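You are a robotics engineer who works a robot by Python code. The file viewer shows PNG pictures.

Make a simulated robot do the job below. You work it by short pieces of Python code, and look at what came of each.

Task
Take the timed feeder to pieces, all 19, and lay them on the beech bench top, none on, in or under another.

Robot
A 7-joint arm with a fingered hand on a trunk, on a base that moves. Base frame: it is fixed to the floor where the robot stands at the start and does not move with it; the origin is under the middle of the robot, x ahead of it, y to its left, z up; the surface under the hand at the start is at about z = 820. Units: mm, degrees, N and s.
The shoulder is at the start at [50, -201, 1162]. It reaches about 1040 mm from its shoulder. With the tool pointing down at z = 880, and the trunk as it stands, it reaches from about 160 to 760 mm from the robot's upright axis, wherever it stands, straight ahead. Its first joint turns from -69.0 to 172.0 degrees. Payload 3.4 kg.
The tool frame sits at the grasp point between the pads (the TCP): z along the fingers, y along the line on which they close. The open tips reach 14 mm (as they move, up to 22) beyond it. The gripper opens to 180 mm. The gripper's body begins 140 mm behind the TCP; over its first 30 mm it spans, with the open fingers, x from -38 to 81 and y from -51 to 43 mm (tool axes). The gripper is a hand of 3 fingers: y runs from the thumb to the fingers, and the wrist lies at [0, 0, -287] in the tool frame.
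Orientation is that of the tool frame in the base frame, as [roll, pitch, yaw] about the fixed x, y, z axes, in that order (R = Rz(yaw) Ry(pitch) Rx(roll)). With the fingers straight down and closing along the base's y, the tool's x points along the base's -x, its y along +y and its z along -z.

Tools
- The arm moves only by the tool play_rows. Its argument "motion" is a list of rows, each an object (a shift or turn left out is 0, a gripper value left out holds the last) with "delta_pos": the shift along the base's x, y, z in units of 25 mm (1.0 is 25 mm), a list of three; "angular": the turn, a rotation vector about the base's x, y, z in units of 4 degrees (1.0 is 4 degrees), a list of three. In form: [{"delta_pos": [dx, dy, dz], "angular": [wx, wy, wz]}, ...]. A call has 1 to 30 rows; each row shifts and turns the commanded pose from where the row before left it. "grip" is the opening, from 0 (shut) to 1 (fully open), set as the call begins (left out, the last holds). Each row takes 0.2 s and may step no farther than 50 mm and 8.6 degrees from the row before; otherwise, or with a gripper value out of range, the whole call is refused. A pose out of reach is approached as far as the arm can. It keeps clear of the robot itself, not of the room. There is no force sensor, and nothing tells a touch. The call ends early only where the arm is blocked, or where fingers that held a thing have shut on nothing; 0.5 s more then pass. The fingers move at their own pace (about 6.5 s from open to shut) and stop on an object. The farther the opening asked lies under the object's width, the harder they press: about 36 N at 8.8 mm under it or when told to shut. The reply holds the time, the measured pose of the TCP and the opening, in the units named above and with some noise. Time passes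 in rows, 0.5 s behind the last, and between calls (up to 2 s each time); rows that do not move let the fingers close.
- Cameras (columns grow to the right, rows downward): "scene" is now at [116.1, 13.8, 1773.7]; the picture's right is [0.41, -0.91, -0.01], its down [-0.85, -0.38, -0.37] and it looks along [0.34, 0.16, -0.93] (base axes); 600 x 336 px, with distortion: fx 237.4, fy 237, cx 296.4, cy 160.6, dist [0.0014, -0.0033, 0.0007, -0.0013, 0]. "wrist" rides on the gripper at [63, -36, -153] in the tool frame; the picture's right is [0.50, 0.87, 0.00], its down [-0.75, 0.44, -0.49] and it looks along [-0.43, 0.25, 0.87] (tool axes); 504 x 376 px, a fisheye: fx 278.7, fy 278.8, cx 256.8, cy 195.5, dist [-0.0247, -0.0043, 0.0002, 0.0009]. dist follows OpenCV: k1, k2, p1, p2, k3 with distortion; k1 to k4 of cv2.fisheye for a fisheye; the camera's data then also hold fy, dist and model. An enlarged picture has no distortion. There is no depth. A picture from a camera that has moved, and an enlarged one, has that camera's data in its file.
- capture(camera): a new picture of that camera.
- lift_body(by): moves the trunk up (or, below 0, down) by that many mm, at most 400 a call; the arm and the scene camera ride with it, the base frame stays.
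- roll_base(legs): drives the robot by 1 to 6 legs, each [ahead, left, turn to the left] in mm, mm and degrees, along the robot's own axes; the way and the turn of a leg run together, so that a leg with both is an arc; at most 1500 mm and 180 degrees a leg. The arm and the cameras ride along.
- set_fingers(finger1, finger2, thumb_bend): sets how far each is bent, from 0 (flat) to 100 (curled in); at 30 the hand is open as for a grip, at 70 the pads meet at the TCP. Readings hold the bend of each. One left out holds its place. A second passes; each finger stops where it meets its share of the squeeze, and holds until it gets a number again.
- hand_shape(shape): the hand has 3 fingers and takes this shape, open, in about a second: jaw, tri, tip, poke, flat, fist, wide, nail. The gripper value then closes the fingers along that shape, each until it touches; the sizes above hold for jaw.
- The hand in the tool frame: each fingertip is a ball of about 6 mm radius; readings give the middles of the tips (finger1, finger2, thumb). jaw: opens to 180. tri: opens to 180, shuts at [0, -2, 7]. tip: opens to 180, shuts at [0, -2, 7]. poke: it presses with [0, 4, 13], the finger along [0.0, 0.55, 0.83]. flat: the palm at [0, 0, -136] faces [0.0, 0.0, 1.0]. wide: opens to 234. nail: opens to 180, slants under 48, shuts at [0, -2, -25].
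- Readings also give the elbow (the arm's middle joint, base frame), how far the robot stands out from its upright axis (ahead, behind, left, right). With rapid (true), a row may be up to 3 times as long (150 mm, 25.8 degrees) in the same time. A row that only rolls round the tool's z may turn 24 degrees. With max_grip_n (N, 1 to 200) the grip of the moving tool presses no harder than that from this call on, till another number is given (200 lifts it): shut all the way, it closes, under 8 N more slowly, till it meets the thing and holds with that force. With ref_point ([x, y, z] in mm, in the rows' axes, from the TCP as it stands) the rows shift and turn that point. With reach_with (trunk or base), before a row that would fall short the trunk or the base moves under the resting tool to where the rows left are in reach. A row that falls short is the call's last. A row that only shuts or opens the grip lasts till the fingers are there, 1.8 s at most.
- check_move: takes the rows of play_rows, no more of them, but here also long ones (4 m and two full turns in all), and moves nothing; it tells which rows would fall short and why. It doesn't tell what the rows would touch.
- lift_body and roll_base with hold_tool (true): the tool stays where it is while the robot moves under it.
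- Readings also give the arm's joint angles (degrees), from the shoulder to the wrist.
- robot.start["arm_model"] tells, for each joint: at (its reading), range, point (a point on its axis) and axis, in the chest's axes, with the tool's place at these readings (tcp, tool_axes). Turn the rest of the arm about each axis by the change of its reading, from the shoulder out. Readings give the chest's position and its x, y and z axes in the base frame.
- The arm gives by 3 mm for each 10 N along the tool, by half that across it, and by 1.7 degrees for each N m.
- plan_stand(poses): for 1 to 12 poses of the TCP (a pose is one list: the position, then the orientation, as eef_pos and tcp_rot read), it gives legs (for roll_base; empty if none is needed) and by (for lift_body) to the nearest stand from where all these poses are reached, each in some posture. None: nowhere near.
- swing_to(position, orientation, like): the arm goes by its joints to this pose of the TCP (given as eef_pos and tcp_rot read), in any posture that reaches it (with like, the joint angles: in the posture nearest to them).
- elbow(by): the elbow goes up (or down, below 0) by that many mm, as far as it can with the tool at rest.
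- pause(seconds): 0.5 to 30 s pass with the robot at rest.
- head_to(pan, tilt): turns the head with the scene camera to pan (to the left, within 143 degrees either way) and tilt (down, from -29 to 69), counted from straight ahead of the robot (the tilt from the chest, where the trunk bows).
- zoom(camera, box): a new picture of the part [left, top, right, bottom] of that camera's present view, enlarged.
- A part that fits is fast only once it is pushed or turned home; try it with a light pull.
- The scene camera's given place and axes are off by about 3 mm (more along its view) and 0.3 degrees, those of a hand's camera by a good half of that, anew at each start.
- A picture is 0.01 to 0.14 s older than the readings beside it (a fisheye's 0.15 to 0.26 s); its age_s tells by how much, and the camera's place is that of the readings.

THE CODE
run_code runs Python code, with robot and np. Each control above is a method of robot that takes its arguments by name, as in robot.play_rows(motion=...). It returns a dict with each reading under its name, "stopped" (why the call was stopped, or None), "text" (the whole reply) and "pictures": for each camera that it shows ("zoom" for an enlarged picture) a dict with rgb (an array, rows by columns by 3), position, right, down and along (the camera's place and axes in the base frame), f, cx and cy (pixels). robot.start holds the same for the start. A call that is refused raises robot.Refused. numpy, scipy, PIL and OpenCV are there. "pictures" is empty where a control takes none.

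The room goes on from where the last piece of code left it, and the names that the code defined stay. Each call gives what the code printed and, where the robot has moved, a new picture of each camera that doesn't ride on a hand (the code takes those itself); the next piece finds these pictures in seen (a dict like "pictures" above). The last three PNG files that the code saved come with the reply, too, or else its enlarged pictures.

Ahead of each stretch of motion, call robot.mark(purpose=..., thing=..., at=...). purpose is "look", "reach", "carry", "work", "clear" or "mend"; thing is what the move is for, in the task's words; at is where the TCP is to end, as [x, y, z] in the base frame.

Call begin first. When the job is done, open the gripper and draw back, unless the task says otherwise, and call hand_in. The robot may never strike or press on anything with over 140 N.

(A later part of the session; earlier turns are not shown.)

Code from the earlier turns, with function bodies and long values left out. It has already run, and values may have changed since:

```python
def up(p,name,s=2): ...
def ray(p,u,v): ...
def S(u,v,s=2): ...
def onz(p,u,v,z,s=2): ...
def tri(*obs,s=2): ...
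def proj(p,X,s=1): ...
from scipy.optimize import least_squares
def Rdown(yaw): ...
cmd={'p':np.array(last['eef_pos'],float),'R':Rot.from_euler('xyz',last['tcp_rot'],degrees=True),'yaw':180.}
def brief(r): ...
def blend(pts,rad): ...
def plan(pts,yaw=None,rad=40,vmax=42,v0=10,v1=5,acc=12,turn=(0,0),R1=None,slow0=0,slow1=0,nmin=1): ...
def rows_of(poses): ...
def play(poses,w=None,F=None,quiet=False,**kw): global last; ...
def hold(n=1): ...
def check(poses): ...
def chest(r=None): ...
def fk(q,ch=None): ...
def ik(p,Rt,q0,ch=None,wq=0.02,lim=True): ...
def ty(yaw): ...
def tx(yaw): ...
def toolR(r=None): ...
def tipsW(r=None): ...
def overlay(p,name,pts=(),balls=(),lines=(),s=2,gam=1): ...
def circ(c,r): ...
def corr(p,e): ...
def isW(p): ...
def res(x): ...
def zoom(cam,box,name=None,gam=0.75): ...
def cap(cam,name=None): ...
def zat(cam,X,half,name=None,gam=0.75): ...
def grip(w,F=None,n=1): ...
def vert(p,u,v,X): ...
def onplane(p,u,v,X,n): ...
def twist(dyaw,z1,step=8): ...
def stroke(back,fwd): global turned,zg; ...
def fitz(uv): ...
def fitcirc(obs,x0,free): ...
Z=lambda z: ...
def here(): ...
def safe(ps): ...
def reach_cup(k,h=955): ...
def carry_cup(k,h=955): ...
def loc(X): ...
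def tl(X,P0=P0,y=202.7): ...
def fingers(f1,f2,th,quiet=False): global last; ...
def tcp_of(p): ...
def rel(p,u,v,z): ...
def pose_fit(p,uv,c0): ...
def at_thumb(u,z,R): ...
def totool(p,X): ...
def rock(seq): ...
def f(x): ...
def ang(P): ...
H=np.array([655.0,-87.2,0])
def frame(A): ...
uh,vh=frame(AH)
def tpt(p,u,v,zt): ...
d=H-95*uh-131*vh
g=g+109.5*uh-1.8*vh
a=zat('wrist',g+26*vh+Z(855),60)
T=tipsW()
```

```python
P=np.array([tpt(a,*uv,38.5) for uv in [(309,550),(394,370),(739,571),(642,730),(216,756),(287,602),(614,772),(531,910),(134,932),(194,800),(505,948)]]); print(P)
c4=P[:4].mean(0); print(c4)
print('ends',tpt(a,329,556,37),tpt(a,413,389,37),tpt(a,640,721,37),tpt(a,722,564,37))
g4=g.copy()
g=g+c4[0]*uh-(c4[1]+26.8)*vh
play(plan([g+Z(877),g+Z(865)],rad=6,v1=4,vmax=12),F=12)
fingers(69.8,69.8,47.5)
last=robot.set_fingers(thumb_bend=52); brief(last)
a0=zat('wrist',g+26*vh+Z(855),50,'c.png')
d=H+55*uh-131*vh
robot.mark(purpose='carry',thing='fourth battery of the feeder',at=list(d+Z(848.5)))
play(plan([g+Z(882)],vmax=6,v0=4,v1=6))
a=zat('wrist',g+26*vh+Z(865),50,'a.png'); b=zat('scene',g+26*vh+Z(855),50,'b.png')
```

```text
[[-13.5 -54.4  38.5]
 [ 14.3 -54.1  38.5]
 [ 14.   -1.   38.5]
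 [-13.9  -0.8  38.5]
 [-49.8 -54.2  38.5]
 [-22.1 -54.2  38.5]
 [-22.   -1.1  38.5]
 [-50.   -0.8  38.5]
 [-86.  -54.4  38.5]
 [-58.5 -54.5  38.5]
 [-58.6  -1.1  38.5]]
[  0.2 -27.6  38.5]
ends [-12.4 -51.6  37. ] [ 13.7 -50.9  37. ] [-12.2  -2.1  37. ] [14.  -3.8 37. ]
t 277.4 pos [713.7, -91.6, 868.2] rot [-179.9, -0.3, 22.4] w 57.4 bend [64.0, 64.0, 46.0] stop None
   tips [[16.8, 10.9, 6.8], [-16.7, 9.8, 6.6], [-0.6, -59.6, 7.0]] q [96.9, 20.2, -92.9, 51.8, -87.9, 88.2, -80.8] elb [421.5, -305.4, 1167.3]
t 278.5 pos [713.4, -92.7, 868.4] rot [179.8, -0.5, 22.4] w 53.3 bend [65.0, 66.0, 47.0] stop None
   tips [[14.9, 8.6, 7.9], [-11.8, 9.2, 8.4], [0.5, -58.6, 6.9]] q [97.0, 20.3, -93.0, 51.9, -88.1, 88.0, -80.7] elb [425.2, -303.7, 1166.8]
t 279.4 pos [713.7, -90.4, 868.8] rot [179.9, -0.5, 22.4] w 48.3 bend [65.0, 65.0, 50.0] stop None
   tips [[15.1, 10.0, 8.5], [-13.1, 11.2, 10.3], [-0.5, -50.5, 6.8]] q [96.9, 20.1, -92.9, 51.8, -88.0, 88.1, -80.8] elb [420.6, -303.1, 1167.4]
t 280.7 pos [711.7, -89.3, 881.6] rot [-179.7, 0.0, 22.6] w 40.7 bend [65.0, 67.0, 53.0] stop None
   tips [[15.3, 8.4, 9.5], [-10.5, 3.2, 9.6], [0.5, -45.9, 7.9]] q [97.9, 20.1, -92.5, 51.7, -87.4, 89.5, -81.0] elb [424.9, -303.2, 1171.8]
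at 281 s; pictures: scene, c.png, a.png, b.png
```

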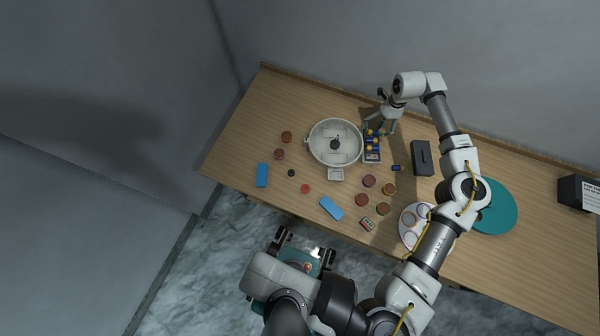

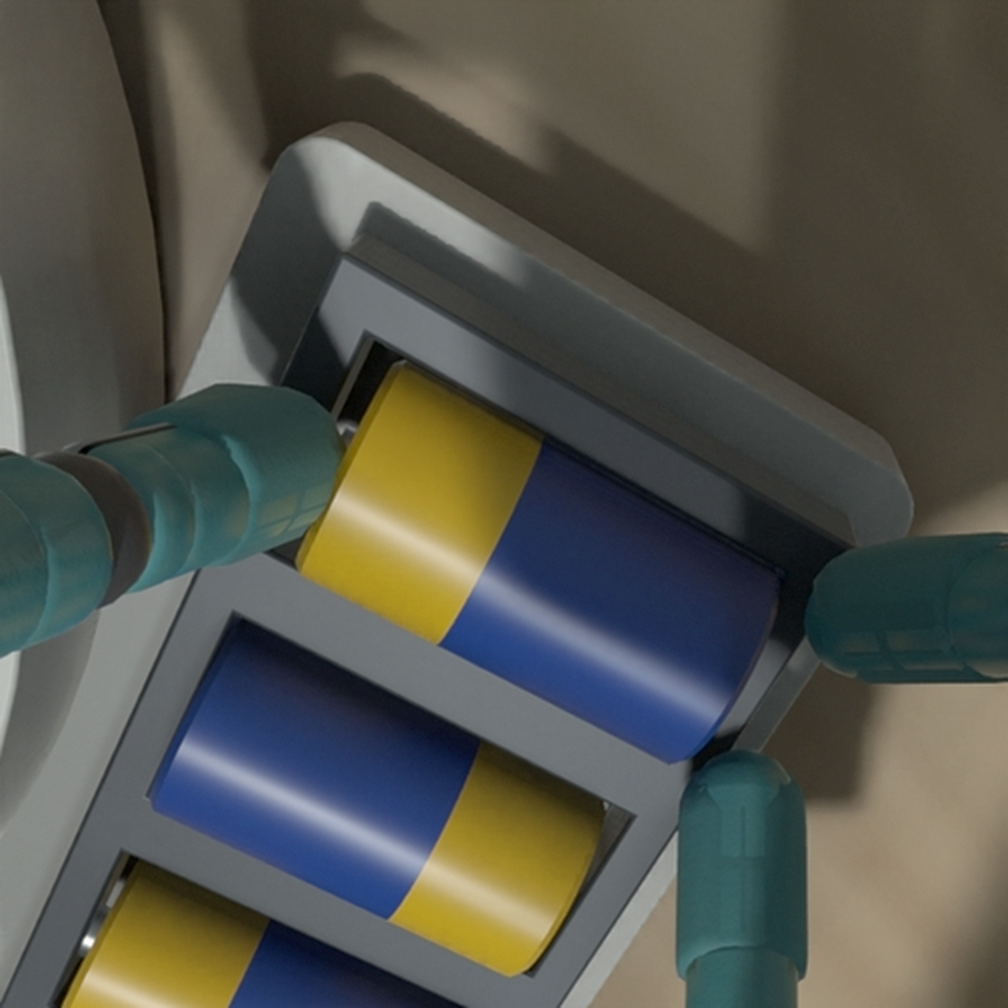

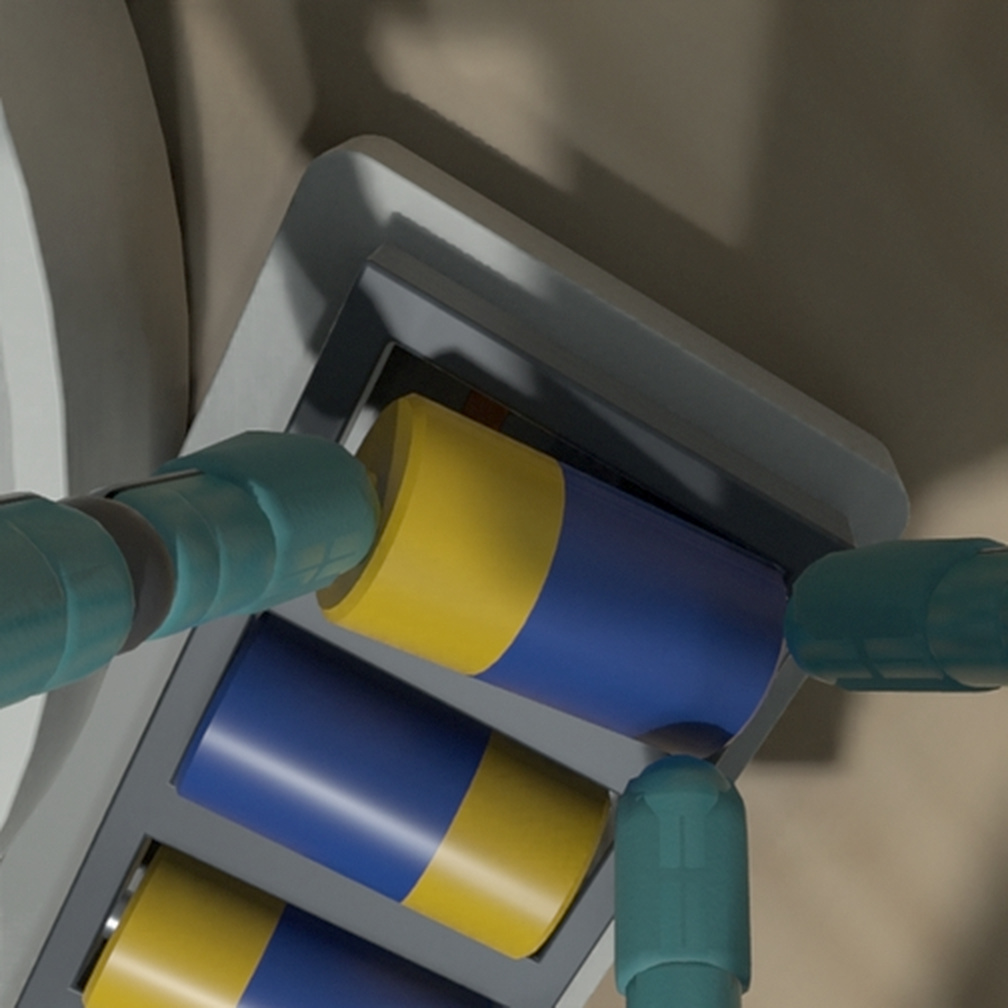

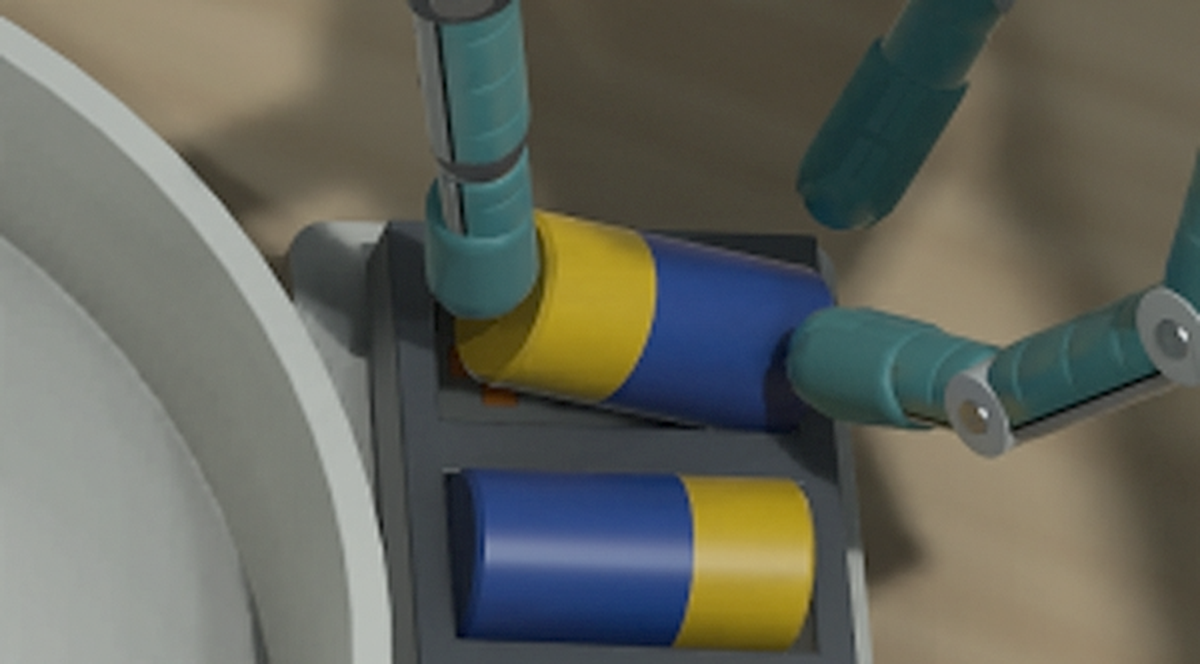

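```python
robot.mark(purpose='mend',thing='fourth battery of the feeder',at=list(g+Z(869.5)))
last=robot.set_fingers(finger1=65,finger2=65); brief(last)
play(plan([g+Z(869.5)],vmax=5,v0=4,v1=3))
fingers(67.5,67.5,47)
a=zat('wrist',g+26*vh+Z(858),50,'a.png'); b=zat('scene',g+26*vh+Z(855),50,'b.png')
```

```text
t 281.7 pos [711.7, -91.0, 882.7] rot [-179.8, 0.0, 22.5] w 42.3 bend [65.0, 65.0, 53.0] stop None
   tips [[14.8, 8.9, 6.7], [-15.4, 9.6, 6.5], [0.3, -47.3, 8.0]] q [97.9, 20.1, -92.6, 51.7, -87.4, 89.5, -80.9] elb [424.9, -303.2, 1171.8]
t 283.0 pos [712.8, -90.8, 870.5] rot [-179.8, 0.0, 22.5] w 46.0 bend [65.0, 65.0, 52.0] stop None
   tips [[14.8, 8.9, 6.7], [-15.4, 9.6, 6.5], [-0.4, -51.4, 9.2]] q [97.0, 20.2, -92.8, 51.7, -87.8, 88.5, -81.0] elb [425.4, -303.2, 1170.0]
t 284.3 pos [712.8, -92.0, 869.7] rot [-179.9, -0.1, 22.4] w 54.9 bend [67.0, 67.0, 44.0] stop None
   tips [[11.0, 7.1, 6.8], [-12.3, 7.0, 8.1], [0.6, -62.1, 8.3]] q [97.0, 20.2, -92.8, 51.7, -87.9, 88.5, -80.9] elb [425.4, -303.2, 1170.0]
at 284 s; pictures: scene, a.png, b.png
```

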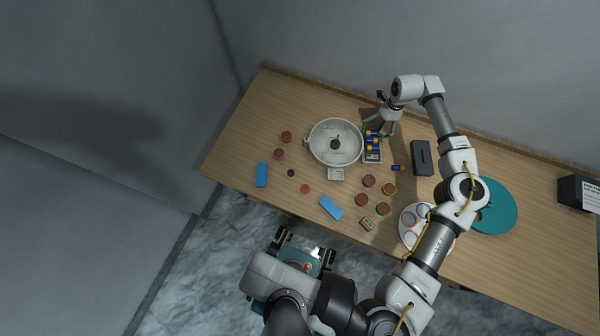

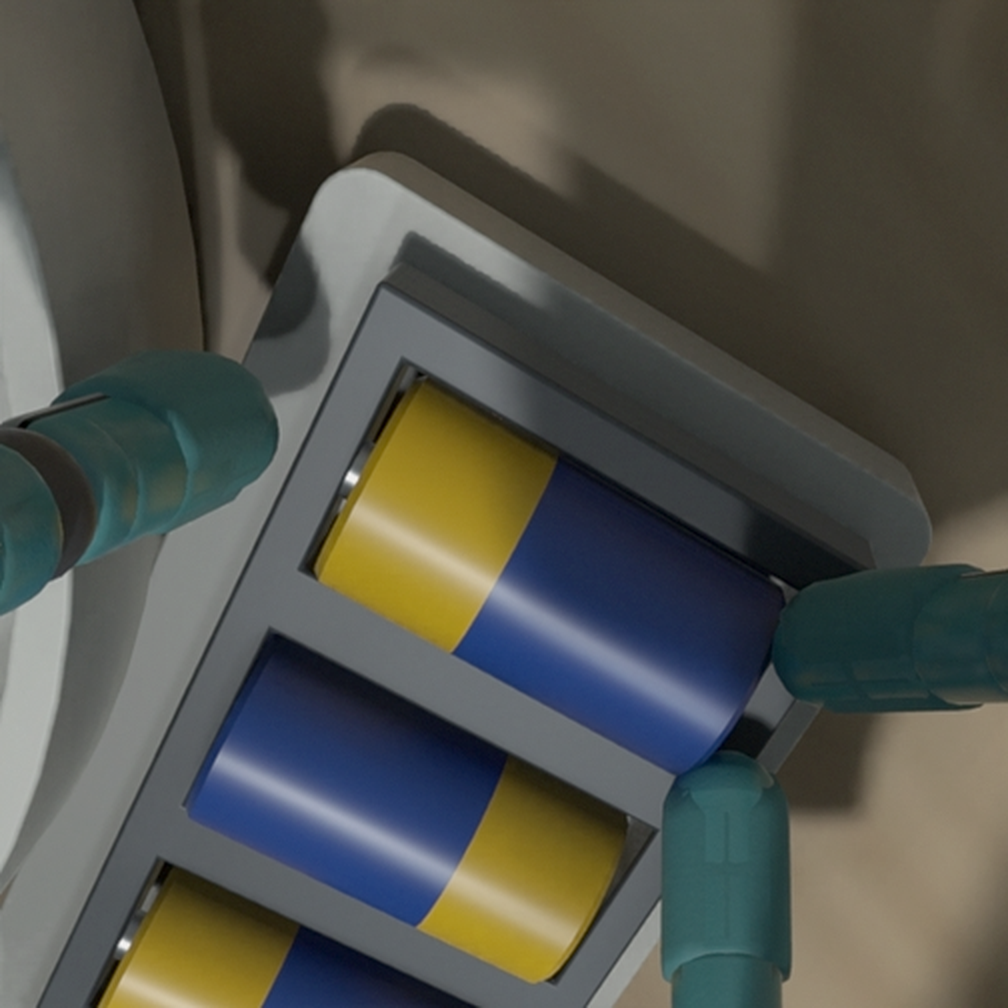

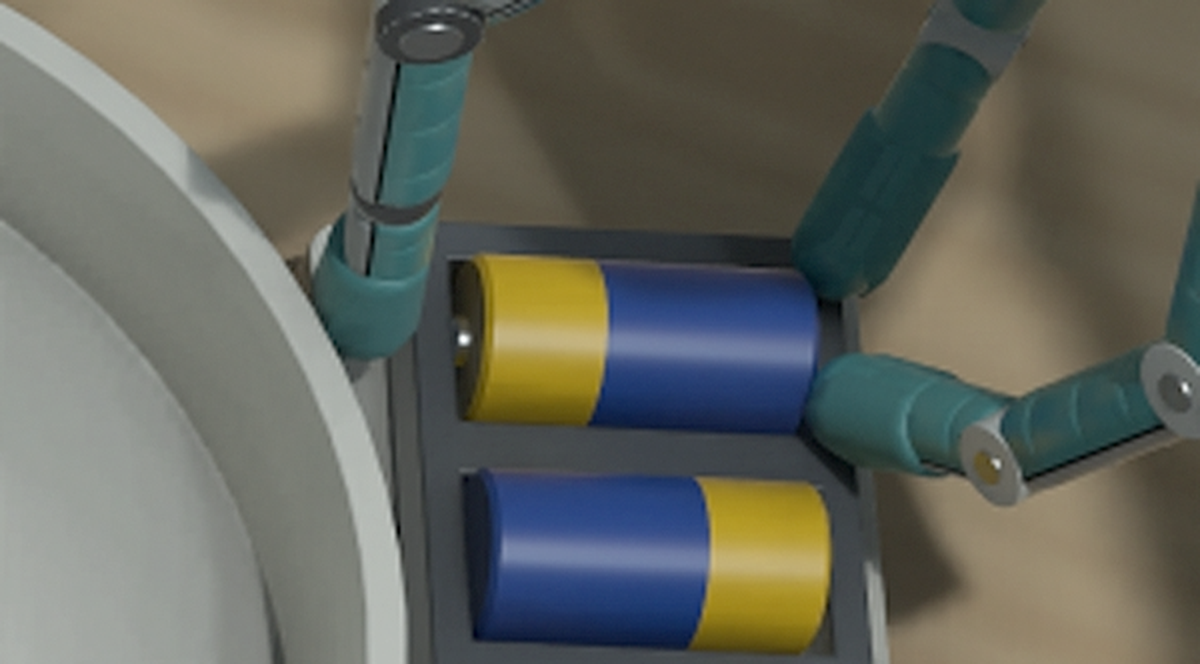

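```python
P=np.array([tpt(a,*uv,18) for uv in [(297,570),(401,356),(196,790),(270,627),(658,828),(557,985),(180,808)]]); print(P)
xc=(P[0,0]+P[1,0])/2; yin=(P[0,1]+P[1,1])/2; Lp=P[4,1]-P[3,1]; print(xc,yin,Lp,'ends',tpt(a,316,574,17),tpt(a,676,772,17),tpt(a,783,592,17))
g=g+xc*uh-(yin+Lp/2+27.8)*vh
play(plan([g+Z(869.5)],v0=3,v1=3,vmax=3))
fingers(69.8,69.8,48)
if last['fingertips'][0][0]-last['fingertips'][1][0]<16:
    play([(g+Z(866),cmd['R'],cmd['yaw'])])
    last=robot.set_fingers(thumb_bend=52); brief(last)
a=zat('wrist',g+26*vh+Z(858),50,'a.png'); b=zat('scene',g+26*vh+Z(855),50,'b.png')
```

```text
[[-15.7 -50.3  18. ]
 [ 12.5 -49.9  18. ]
 [-49.  -50.1  18. ]
 [-23.9 -50.3  18. ]
 [-24.6   2.8  18. ]
 [-52.6   2.8  18. ]
 [-52.4 -50.9  18. ]]
-1.6042278236230096 -50.06801198679358 53.080401409569234 ends [-14.6 -48.1  17. ] [-16.    0.6  17. ] [10.6 -0.2 17. ]
t 285.4 pos [714.5, -95.9, 869.1] rot [-179.9, -0.1, 22.4] w 51.9 bend [67.0, 67.0, 45.0] stop None
   tips [[11.0, 7.1, 6.8], [-12.1, 7.1, 6.7], [-0.2, -59.4, 8.1]] q [97.0, 20.6, -92.8, 51.8, -87.9, 88.5, -81.2] elb [422.1, -307.0, 1166.3]
t 286.8 pos [714.6, -96.0, 869.2] rot [-179.9, -0.1, 22.4] w 45.7 bend [69.0, 69.0, 48.0] stop None
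   tips [[8.0, 5.5, 6.3], [-7.8, 5.3, 7.2], [0.2, -54.9, 6.0]] q [97.0, 20.6, -92.8, 51.8, -87.9, 88.5, -81.2] elb [422.1, -307.0, 1166.3]
t 287.5 pos [713.2, -95.5, 867.9] rot [-179.9, -0.2, 22.4] w 45.7 bend [69.0, 69.0, 48.0] stop None
   tips [[6.3, 4.0, 7.1], [-7.2, 3.7, 6.7], [0.2, -55.7, 7.4]] q [96.8, 20.6, -92.8, 51.9, -88.0, 88.4, -81.2] elb [420.5, -303.1, 1165.9]
t 288.3 pos [711.8, -94.5, 868.2] rot [-179.8, -0.2, 22.5] w 43.5 bend [68.0, 69.0, 51.0] stop None
   tips [[8.8, 6.4, 8.5], [-6.6, 5.8, 8.6], [0.3, -50.8, 8.1]] q [96.8, 20.5, -92.8, 51.8, -87.9, 88.4, -81.3] elb [420.5, -303.1, 1165.9]
at 288 s; pictures: scene, a.png, b.png
```

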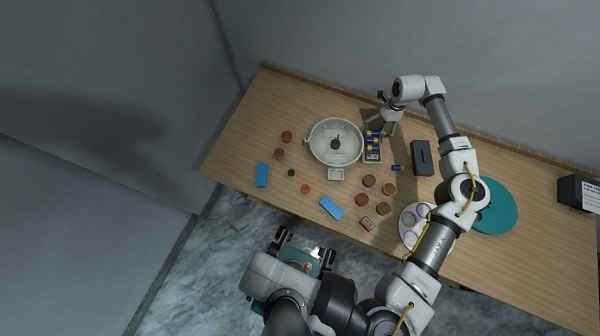

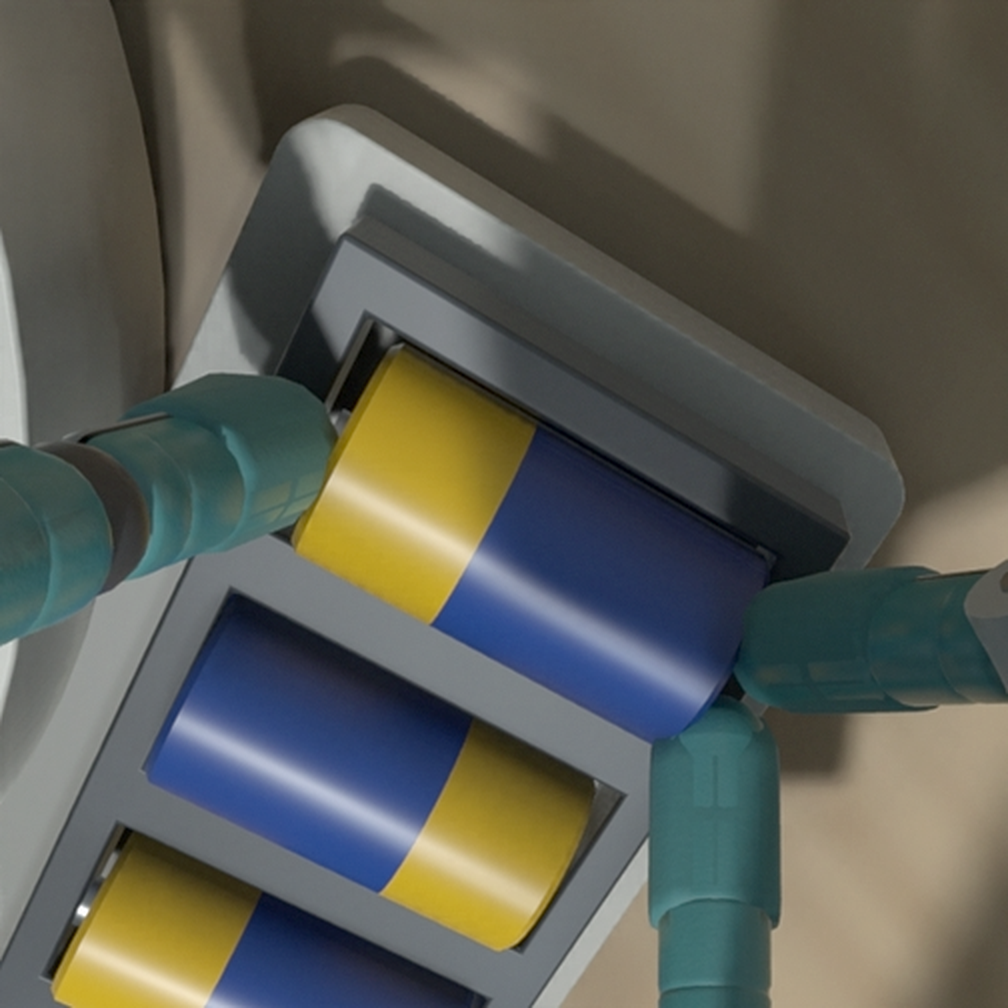

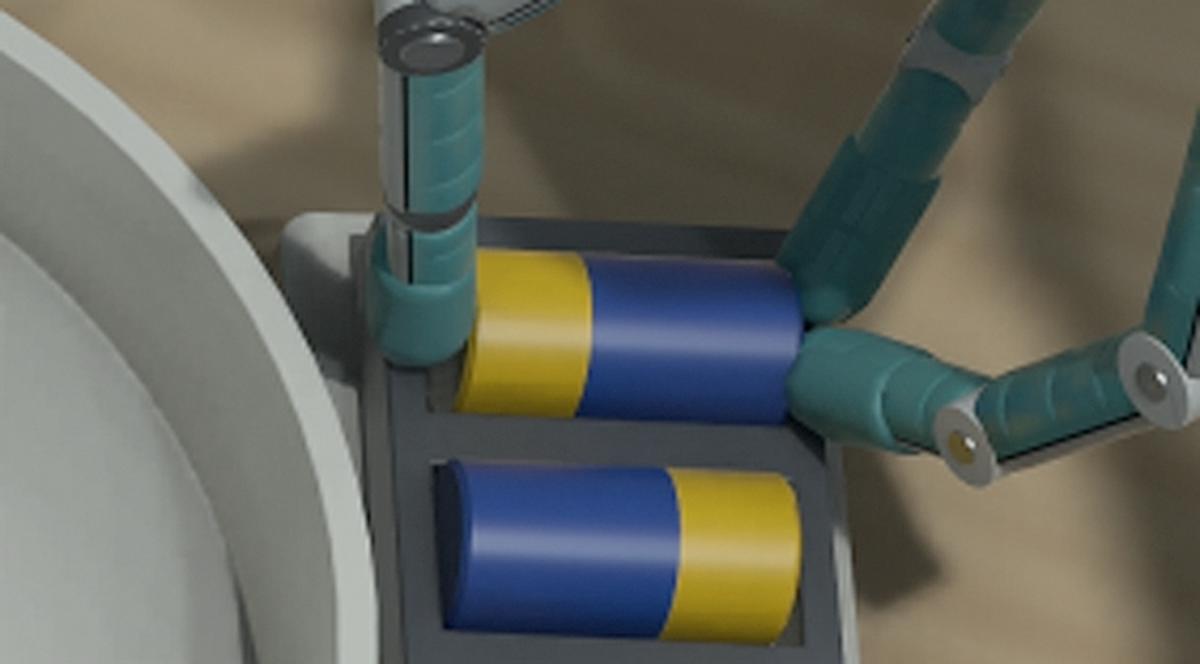

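```python
def span():
    t=np.array(last['fingertips']); return (t[0,1]+t[1,1])/2-t[2,1], t[0,0]-t[1,0]
robot.mark(purpose='carry',thing='fourth battery of the feeder',at=list(d+Z(848.5)))
play(plan([g+Z(886)],vmax=7,v0=4,v1=7))
a=zat('wrist',g+26*vh+Z(870),50,'c.png')
print(span())
if 55<span()[0]<60 and span()[1]<20:
    play(safe(plan([g+Z(905),d+Z(900),d+Z(848.5)],rad=[16,35],vmax=24,acc=7,v0=8,slow1=7,v1=3)))
    a=zat('wrist',d+26*vh+Z(838),50,'a.png'); b=zat('scene',H+Z(850),90,'b.png')
```

```text
t 289.6 pos [711.7, -94.0, 887.2] rot [-179.6, -0.1, 22.5] w 33.1 bend [69.0, 69.0, 53.0] stop None
   tips [[6.9, 4.7, 6.8], [-8.7, 2.1, 7.6], [-0.1, -43.0, 6.7]] q [98.2, 20.7, -92.3, 51.9, -87.3, 89.9, -81.2] elb [420.0, -309.1, 1177.0]
(np.float64(46.4), np.float64(15.6))
at 290 s; pictures: scene, c.png
```

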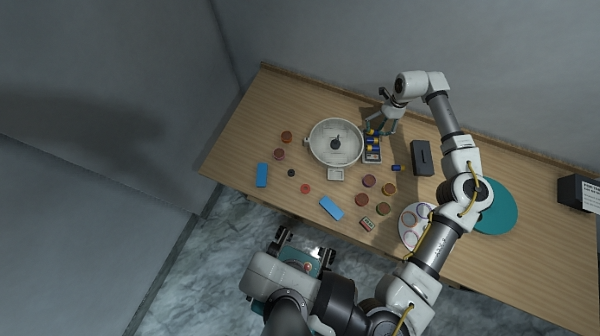

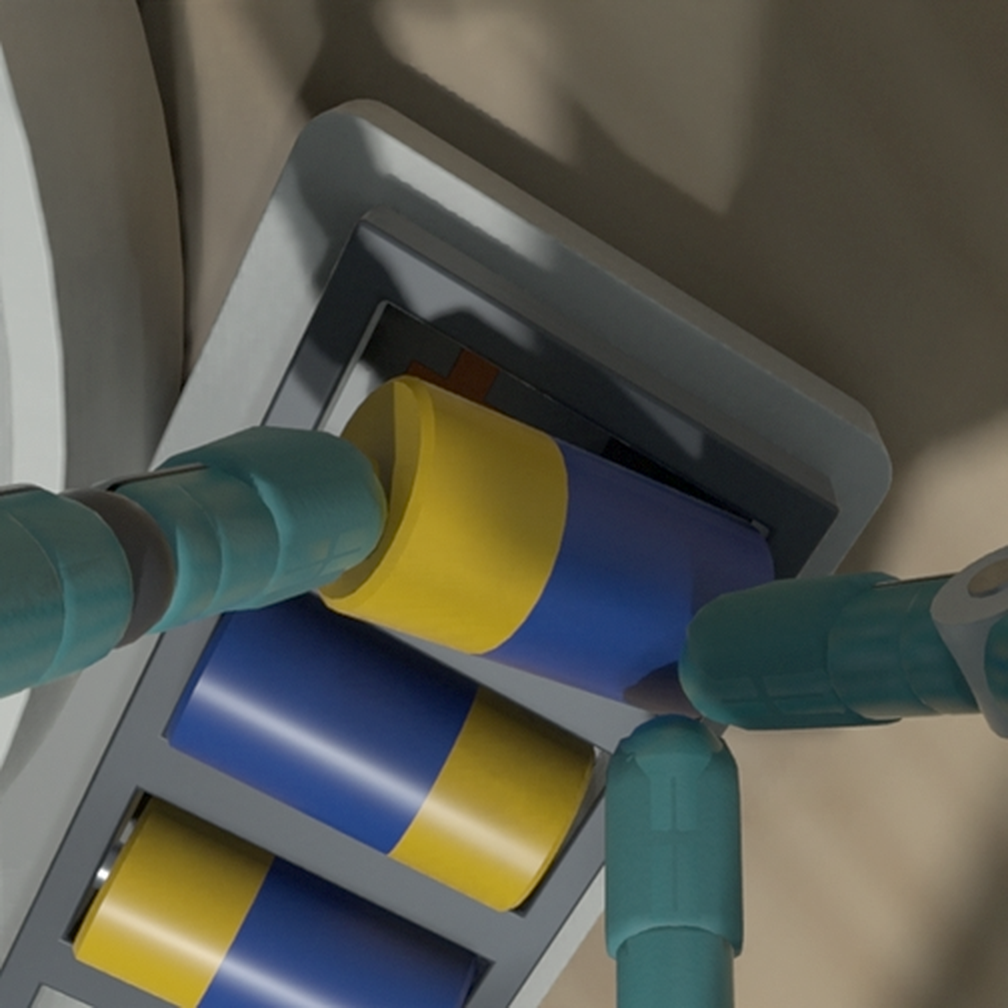

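```python
robot.mark(purpose='mend',thing='fourth battery of the feeder',at=list(g+Z(869.5)))
last=robot.set_fingers(finger1=65,finger2=65); brief(last)
play(plan([g+Z(870)],vmax=6,v0=5,v1=4))
fingers(66.5,66.5,47)
a=zat('wrist',g+26*vh+Z(858),50,'a.png'); b=zat('scene',g+26*vh+Z(855),50,'b.png')
```

```text
t 290.8 pos [713.2, -96.2, 887.8] rot [-179.9, 0.0, 22.4] w 42.4 bend [65.0, 65.0, 52.0] stop None
   tips [[14.4, 9.7, 7.4], [-14.9, 10.1, 6.2], [0.3, -47.3, 6.7]] q [98.2, 20.6, -92.4, 51.9, -87.5, 89.9, -81.2] elb [420.0, -309.1, 1177.0]
t 292.0 pos [713.1, -95.3, 877.2] rot [-179.1, -0.3, 22.4] w 41.9 bend [65.0, 65.0, 52.0] stop None
   tips [[14.4, 9.7, 7.4], [-14.9, 10.1, 6.2], [-0.4, -45.9, 6.7]] q [97.1, 20.8, -92.2, 51.6, -87.4, 88.9, -81.7] elb [421.2, -304.9, 1167.2]
t 293.1 pos [713.0, -96.5, 870.4] rot [-179.9, -0.1, 22.4] w 53.4 bend [66.0, 66.0, 47.0] stop None
   tips [[14.0, 8.2, 7.1], [-14.0, 8.5, 6.5], [0.1, -58.4, 7.0]] q [97.0, 20.6, -92.7, 51.8, -88.0, 88.7, -81.2] elb [421.0, -305.1, 1165.6]
at 293 s; pictures: scene, a.png, b.png
```

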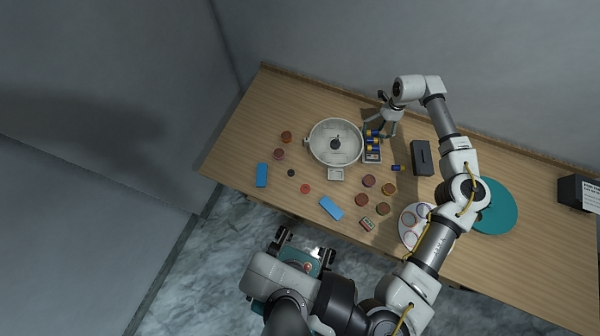

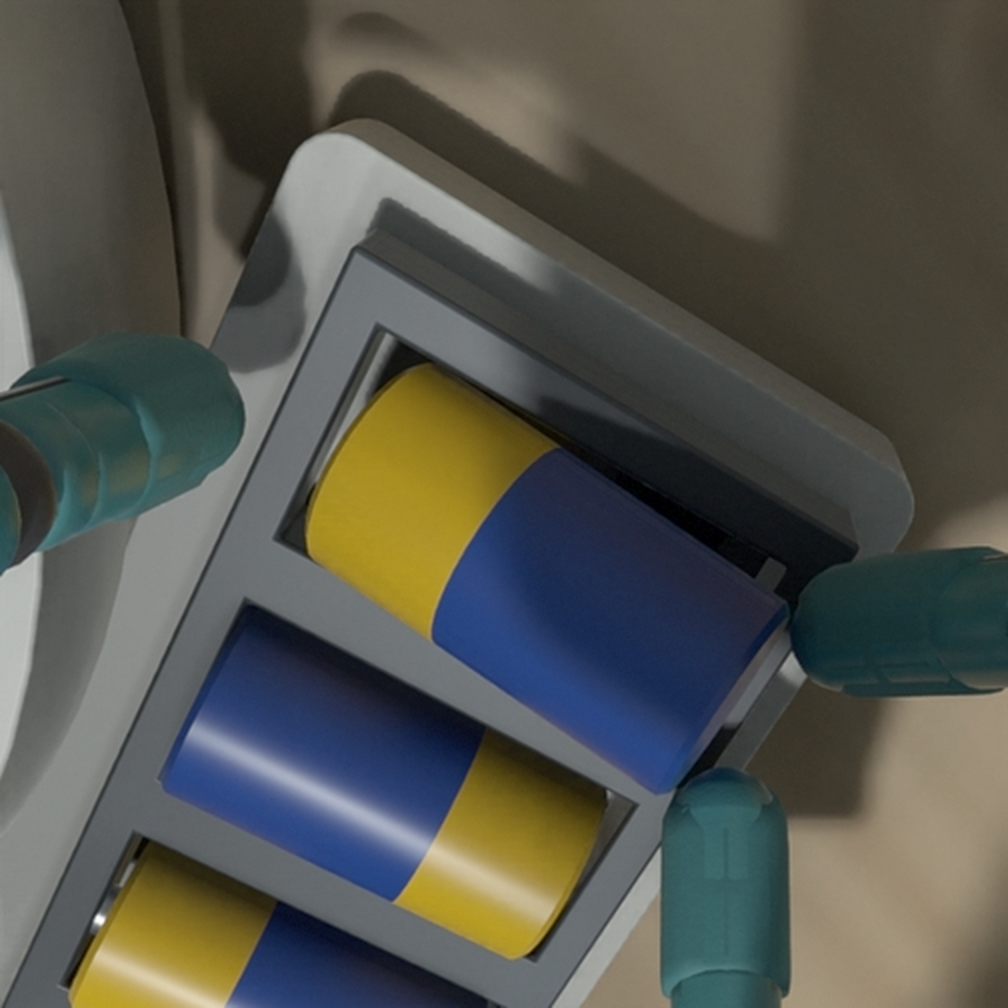

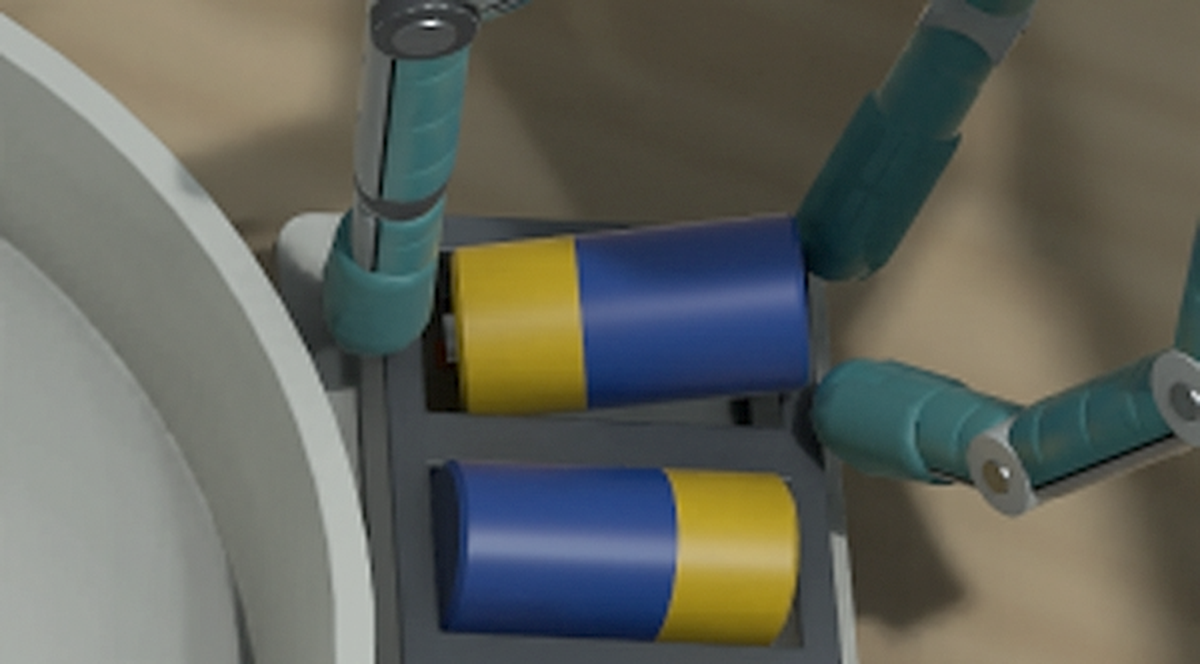

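```python
def tray(p,u,v):
    o,dd=ray(p,*S(u,v)); o1=totool(p,o); return o1,totool(p,o+dd)-o1
def fitcell(p,sides,band,inner,outer,x0,R=13,fixz=None):
    def f(x):
        c=x[:3].copy(); ax=np.array([np.sin(x[3]),np.cos(x[3])*np.cos(x[4]),-np.sin(x[4])]); ax/=np.linalg.norm(ax); r=[]
        for uv in sides:
            o,dd=tray(p,*uv); n=np.cross(dd,ax); n/=np.linalg.norm(n); r.append(abs((c-o)@n)-R)
        for pts,s,rr in ((band,0,R),(inner,x[5],R-.3),(outer,x[6],R-.7)):
            for uv in pts:
                o,dd=tray(p,*uv); cc=c+s*ax
                t=np.linspace(0,2*np.pi,1441)[:,None]; e1=np.cross(ax,[0,0,1.]); e1/=np.linalg.norm(e1); e2=np.cross(ax,e1)
                Q=cc+rr*(np.cos(t)*e1+np.sin(t)*e2); r.append(np.linalg.norm(np.cross(Q-o,dd),axis=1).min())
        return r
    s=least_squares(f,x0,diff_step=1e-3,x_scale=[1,1,1,.02,.02,1,1]); x=s.x
    ax=np.array([np.sin(x[3]),np.cos(x[3])*np.cos(x[4]),-np.sin(x[4])])
    print('inner',x[:3]+x[5]*ax,'outer',x[:3]+x[6]*ax,'yaw,tilt',np.degrees(x[3:5]),np.abs(s.fun).max())
fitcell(a,[(450,375),(555,447),(770,594),(330,570),(435,640),(650,787)],[(555,447),(510,490),(470,545),(441,600),(435,638)],[(385,388),(345,440),(312,505)],[(780,628),(735,685),(697,755)],[0,-31,12,0.01,.25,-16,31])
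fitcell(a,[(270,620),(486,729),(595,783),(180,793),(393,901),(510,955)],[(486,729),(470,780),(440,845),(395,900)],[(225,645),(195,700),(170,755)],[(600,840),(575,895),(545,940)],[-36,-20,17,0.01,.01,-31,16])
print([tpt(a,*uv,17) for uv in [(272,538),(377,323),(786,567),(640,805),(245,597)]])
```

```text
inner [ -1.4 -47.5  22.3] outer [-1.9 -0.2  9. ] yaw,tilt [-0.6 15.7] 0.24592682358991447
inner [-45.4 -52.6  33.8] outer [-41.5  -0.4  25.7] yaw,tilt [4.3 8.8] 0.4237595618331999
[array([-13.4, -53.7,  17. ]), array([ 14.4, -53. ,  17. ]), array([13.1, -1.2, 17. ]), array([-22.6,  -0.7,  17. ]), array([-21.6, -53.7,  17. ])]
at 293 s; pictures: none, as the robot has not moved
```

```python
for n,u,v in [('p4IF',(272,538),(426,411)),('p3IB',(245,597),(428,462)),('p3OB',(640,805),(797,473)),('p3OF',(539,961),(803,646)),('p3IF',(157,778),(440,630)),('f2',(725,822),(852,412)),('f1',(850,628),(838,240)),('th',(172,410),(375,315))]:
    X,e=tri((a,*u),(b,*v)); print(n,totool(a,X),X,e)
print(tcp_of(a))
overlay(b,'b.png',balls=[(X,6.2) for X in tipsW()],gam=.6)
k=zat('scene',tipsW()[1],22,'a.png',gam=.5)
```

```text
p4IF [-11.9 -53.6  13.8] [682.3 -51.6 855.5] [0.2, 0.2]
p3IB [-20.1 -53.7  14.2] [674.6 -54.6 855.1] [0.3, 0.3]
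p3OB [-20.8  -1.1  13.1] [ 694.  -103.5  856.2] [0.5, 0.5]
p3OF [-48.2  -1.6  14.5] [ 668.5 -113.4  854.7] [0.1, 0.1]
p3IF [-47.4 -54.2  14.1] [649.2 -64.6 855. ] [0.1, 0.1]
f2 [-14.1   6.3   6.2] [ 702.9 -107.8  863.2] [0.4, 0.4]
f1 [13.9  6.1  5.5] [728.8 -97.  864.1] [0.1, 0.1]
th [ -0.9 -64.8   3.5] [688.1 -37.1 865.8] [1.8, 1.8]
[712.7 -96.4 869.7]
at 293 s; pictures: b.png, a.png
```

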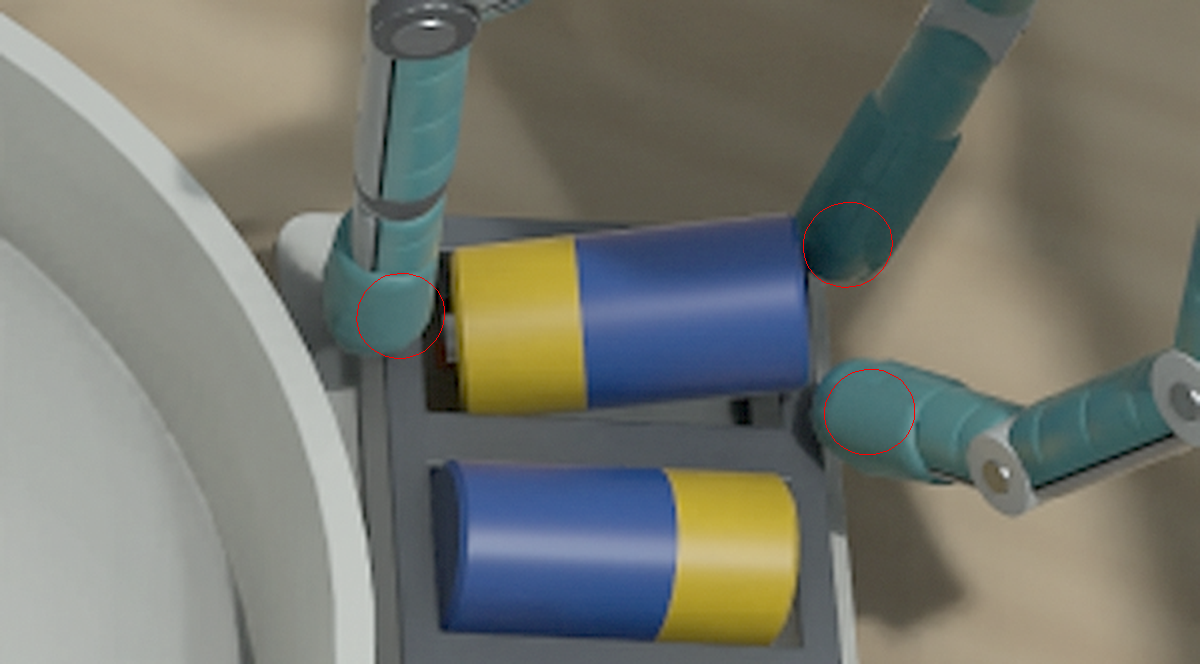

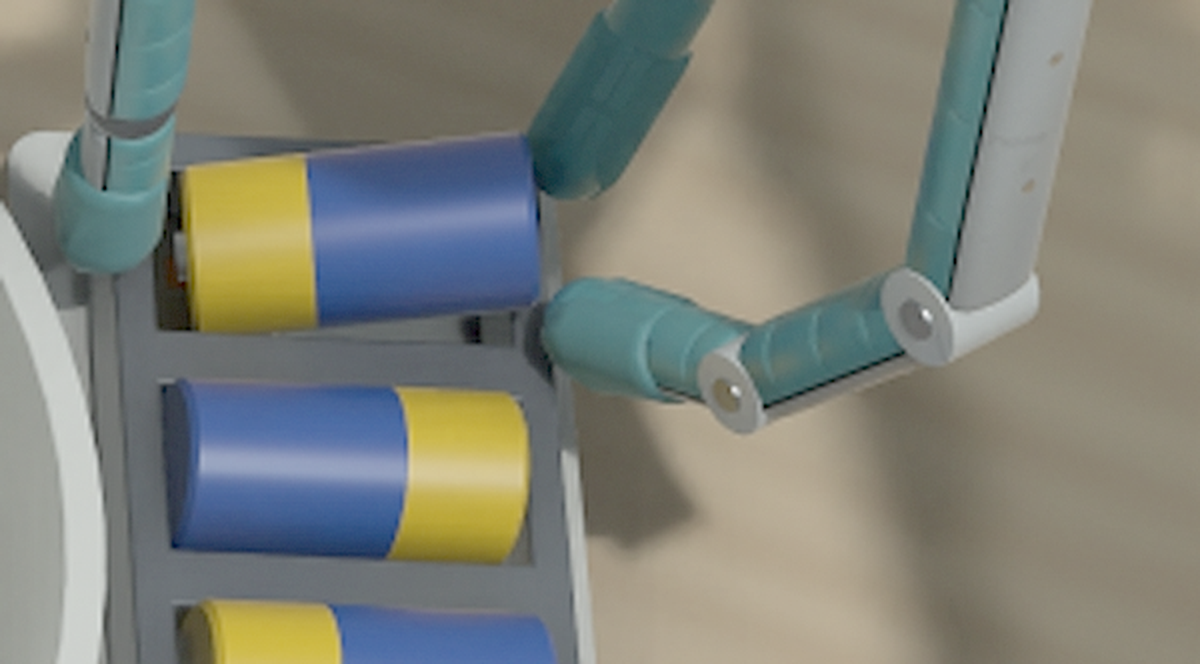

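```python
print(cmd['p'], cmd['yaw'], g, d)
print(brief(last) if False else '')
import inspect
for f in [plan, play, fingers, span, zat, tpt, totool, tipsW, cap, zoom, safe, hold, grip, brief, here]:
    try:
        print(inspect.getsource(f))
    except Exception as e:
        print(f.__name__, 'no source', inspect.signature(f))
print(last['text'])
w=cap('wrist','w1')
```

```text
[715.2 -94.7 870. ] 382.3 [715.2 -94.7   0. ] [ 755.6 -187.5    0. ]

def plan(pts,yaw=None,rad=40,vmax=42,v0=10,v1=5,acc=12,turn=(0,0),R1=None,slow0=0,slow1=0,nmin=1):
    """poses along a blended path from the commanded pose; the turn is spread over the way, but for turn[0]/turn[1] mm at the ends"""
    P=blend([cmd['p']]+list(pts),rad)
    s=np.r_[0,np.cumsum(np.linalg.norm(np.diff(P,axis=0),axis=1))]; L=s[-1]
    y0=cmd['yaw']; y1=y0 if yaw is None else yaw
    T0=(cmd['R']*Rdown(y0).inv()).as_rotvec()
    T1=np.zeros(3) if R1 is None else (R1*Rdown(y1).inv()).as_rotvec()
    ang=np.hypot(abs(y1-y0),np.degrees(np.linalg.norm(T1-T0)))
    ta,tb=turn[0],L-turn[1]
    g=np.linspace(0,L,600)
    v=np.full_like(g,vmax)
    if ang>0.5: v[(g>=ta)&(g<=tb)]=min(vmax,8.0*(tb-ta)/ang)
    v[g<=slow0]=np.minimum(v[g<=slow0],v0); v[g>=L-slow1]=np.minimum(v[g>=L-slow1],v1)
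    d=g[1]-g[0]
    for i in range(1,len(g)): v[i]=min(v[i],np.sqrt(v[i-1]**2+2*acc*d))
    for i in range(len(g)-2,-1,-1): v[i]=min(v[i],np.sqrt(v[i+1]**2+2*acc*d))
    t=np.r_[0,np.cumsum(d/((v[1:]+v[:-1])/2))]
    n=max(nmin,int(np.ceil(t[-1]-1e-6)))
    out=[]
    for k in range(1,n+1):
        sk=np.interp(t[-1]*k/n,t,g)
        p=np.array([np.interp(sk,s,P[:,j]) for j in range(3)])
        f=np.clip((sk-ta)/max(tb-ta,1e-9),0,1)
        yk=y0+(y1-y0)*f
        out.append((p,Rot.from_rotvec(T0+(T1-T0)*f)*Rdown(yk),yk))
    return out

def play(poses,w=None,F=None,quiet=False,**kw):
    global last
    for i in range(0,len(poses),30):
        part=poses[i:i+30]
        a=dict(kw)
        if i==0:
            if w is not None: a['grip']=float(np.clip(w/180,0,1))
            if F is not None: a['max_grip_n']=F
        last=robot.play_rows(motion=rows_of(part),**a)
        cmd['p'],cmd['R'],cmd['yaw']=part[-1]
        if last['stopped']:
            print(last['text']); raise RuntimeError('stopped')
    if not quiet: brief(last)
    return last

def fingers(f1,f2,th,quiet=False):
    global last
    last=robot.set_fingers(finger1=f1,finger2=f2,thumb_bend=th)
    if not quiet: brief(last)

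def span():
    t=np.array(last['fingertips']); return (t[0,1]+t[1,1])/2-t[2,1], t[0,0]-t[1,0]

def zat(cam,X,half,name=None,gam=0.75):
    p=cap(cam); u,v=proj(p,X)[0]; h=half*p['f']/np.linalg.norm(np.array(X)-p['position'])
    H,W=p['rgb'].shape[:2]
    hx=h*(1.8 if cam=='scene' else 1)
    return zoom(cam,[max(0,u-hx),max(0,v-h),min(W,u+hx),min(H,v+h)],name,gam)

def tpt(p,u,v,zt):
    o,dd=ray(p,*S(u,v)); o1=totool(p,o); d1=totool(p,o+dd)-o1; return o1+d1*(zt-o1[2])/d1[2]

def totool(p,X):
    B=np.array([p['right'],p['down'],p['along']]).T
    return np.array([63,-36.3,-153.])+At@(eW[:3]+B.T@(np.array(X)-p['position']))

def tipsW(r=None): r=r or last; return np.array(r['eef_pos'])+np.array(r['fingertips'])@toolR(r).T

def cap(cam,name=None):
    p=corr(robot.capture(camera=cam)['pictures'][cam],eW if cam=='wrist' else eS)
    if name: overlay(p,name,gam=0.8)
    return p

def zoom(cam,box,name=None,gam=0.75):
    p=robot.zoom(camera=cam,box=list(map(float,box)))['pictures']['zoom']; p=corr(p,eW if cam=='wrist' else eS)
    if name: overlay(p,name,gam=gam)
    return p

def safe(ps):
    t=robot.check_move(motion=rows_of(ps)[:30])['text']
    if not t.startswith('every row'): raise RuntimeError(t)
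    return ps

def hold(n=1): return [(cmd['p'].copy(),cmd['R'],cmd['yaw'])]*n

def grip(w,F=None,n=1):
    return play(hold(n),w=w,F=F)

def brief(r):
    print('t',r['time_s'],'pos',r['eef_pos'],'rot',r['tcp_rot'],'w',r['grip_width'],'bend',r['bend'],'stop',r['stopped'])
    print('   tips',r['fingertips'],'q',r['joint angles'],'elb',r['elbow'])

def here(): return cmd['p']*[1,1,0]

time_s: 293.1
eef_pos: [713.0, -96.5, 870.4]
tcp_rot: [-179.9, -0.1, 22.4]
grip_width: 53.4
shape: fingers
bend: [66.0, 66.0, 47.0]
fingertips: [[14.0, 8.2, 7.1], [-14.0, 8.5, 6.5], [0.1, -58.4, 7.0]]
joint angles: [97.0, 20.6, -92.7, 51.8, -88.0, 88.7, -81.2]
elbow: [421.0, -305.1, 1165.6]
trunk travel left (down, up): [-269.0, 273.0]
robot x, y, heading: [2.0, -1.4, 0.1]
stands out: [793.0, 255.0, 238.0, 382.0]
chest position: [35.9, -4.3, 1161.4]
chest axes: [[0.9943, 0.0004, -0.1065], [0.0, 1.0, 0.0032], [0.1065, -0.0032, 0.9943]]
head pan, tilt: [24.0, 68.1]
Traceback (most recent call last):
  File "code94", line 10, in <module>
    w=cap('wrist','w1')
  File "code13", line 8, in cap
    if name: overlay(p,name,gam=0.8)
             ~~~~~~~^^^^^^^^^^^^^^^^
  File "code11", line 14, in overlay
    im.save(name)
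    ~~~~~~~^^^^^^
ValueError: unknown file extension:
at 293 s; pictures: none, as the robot has not moved
```

```python
w=cap('wrist','w1.png')
zw=zat('wrist',cmd['p']+25*vh+Z(-15),60,'zw.png')
zs=zat('scene',H+Z(850),110,'zs.png')
```

```text
at 293 s; pictures: w1.png, zw.png, zs.png
```

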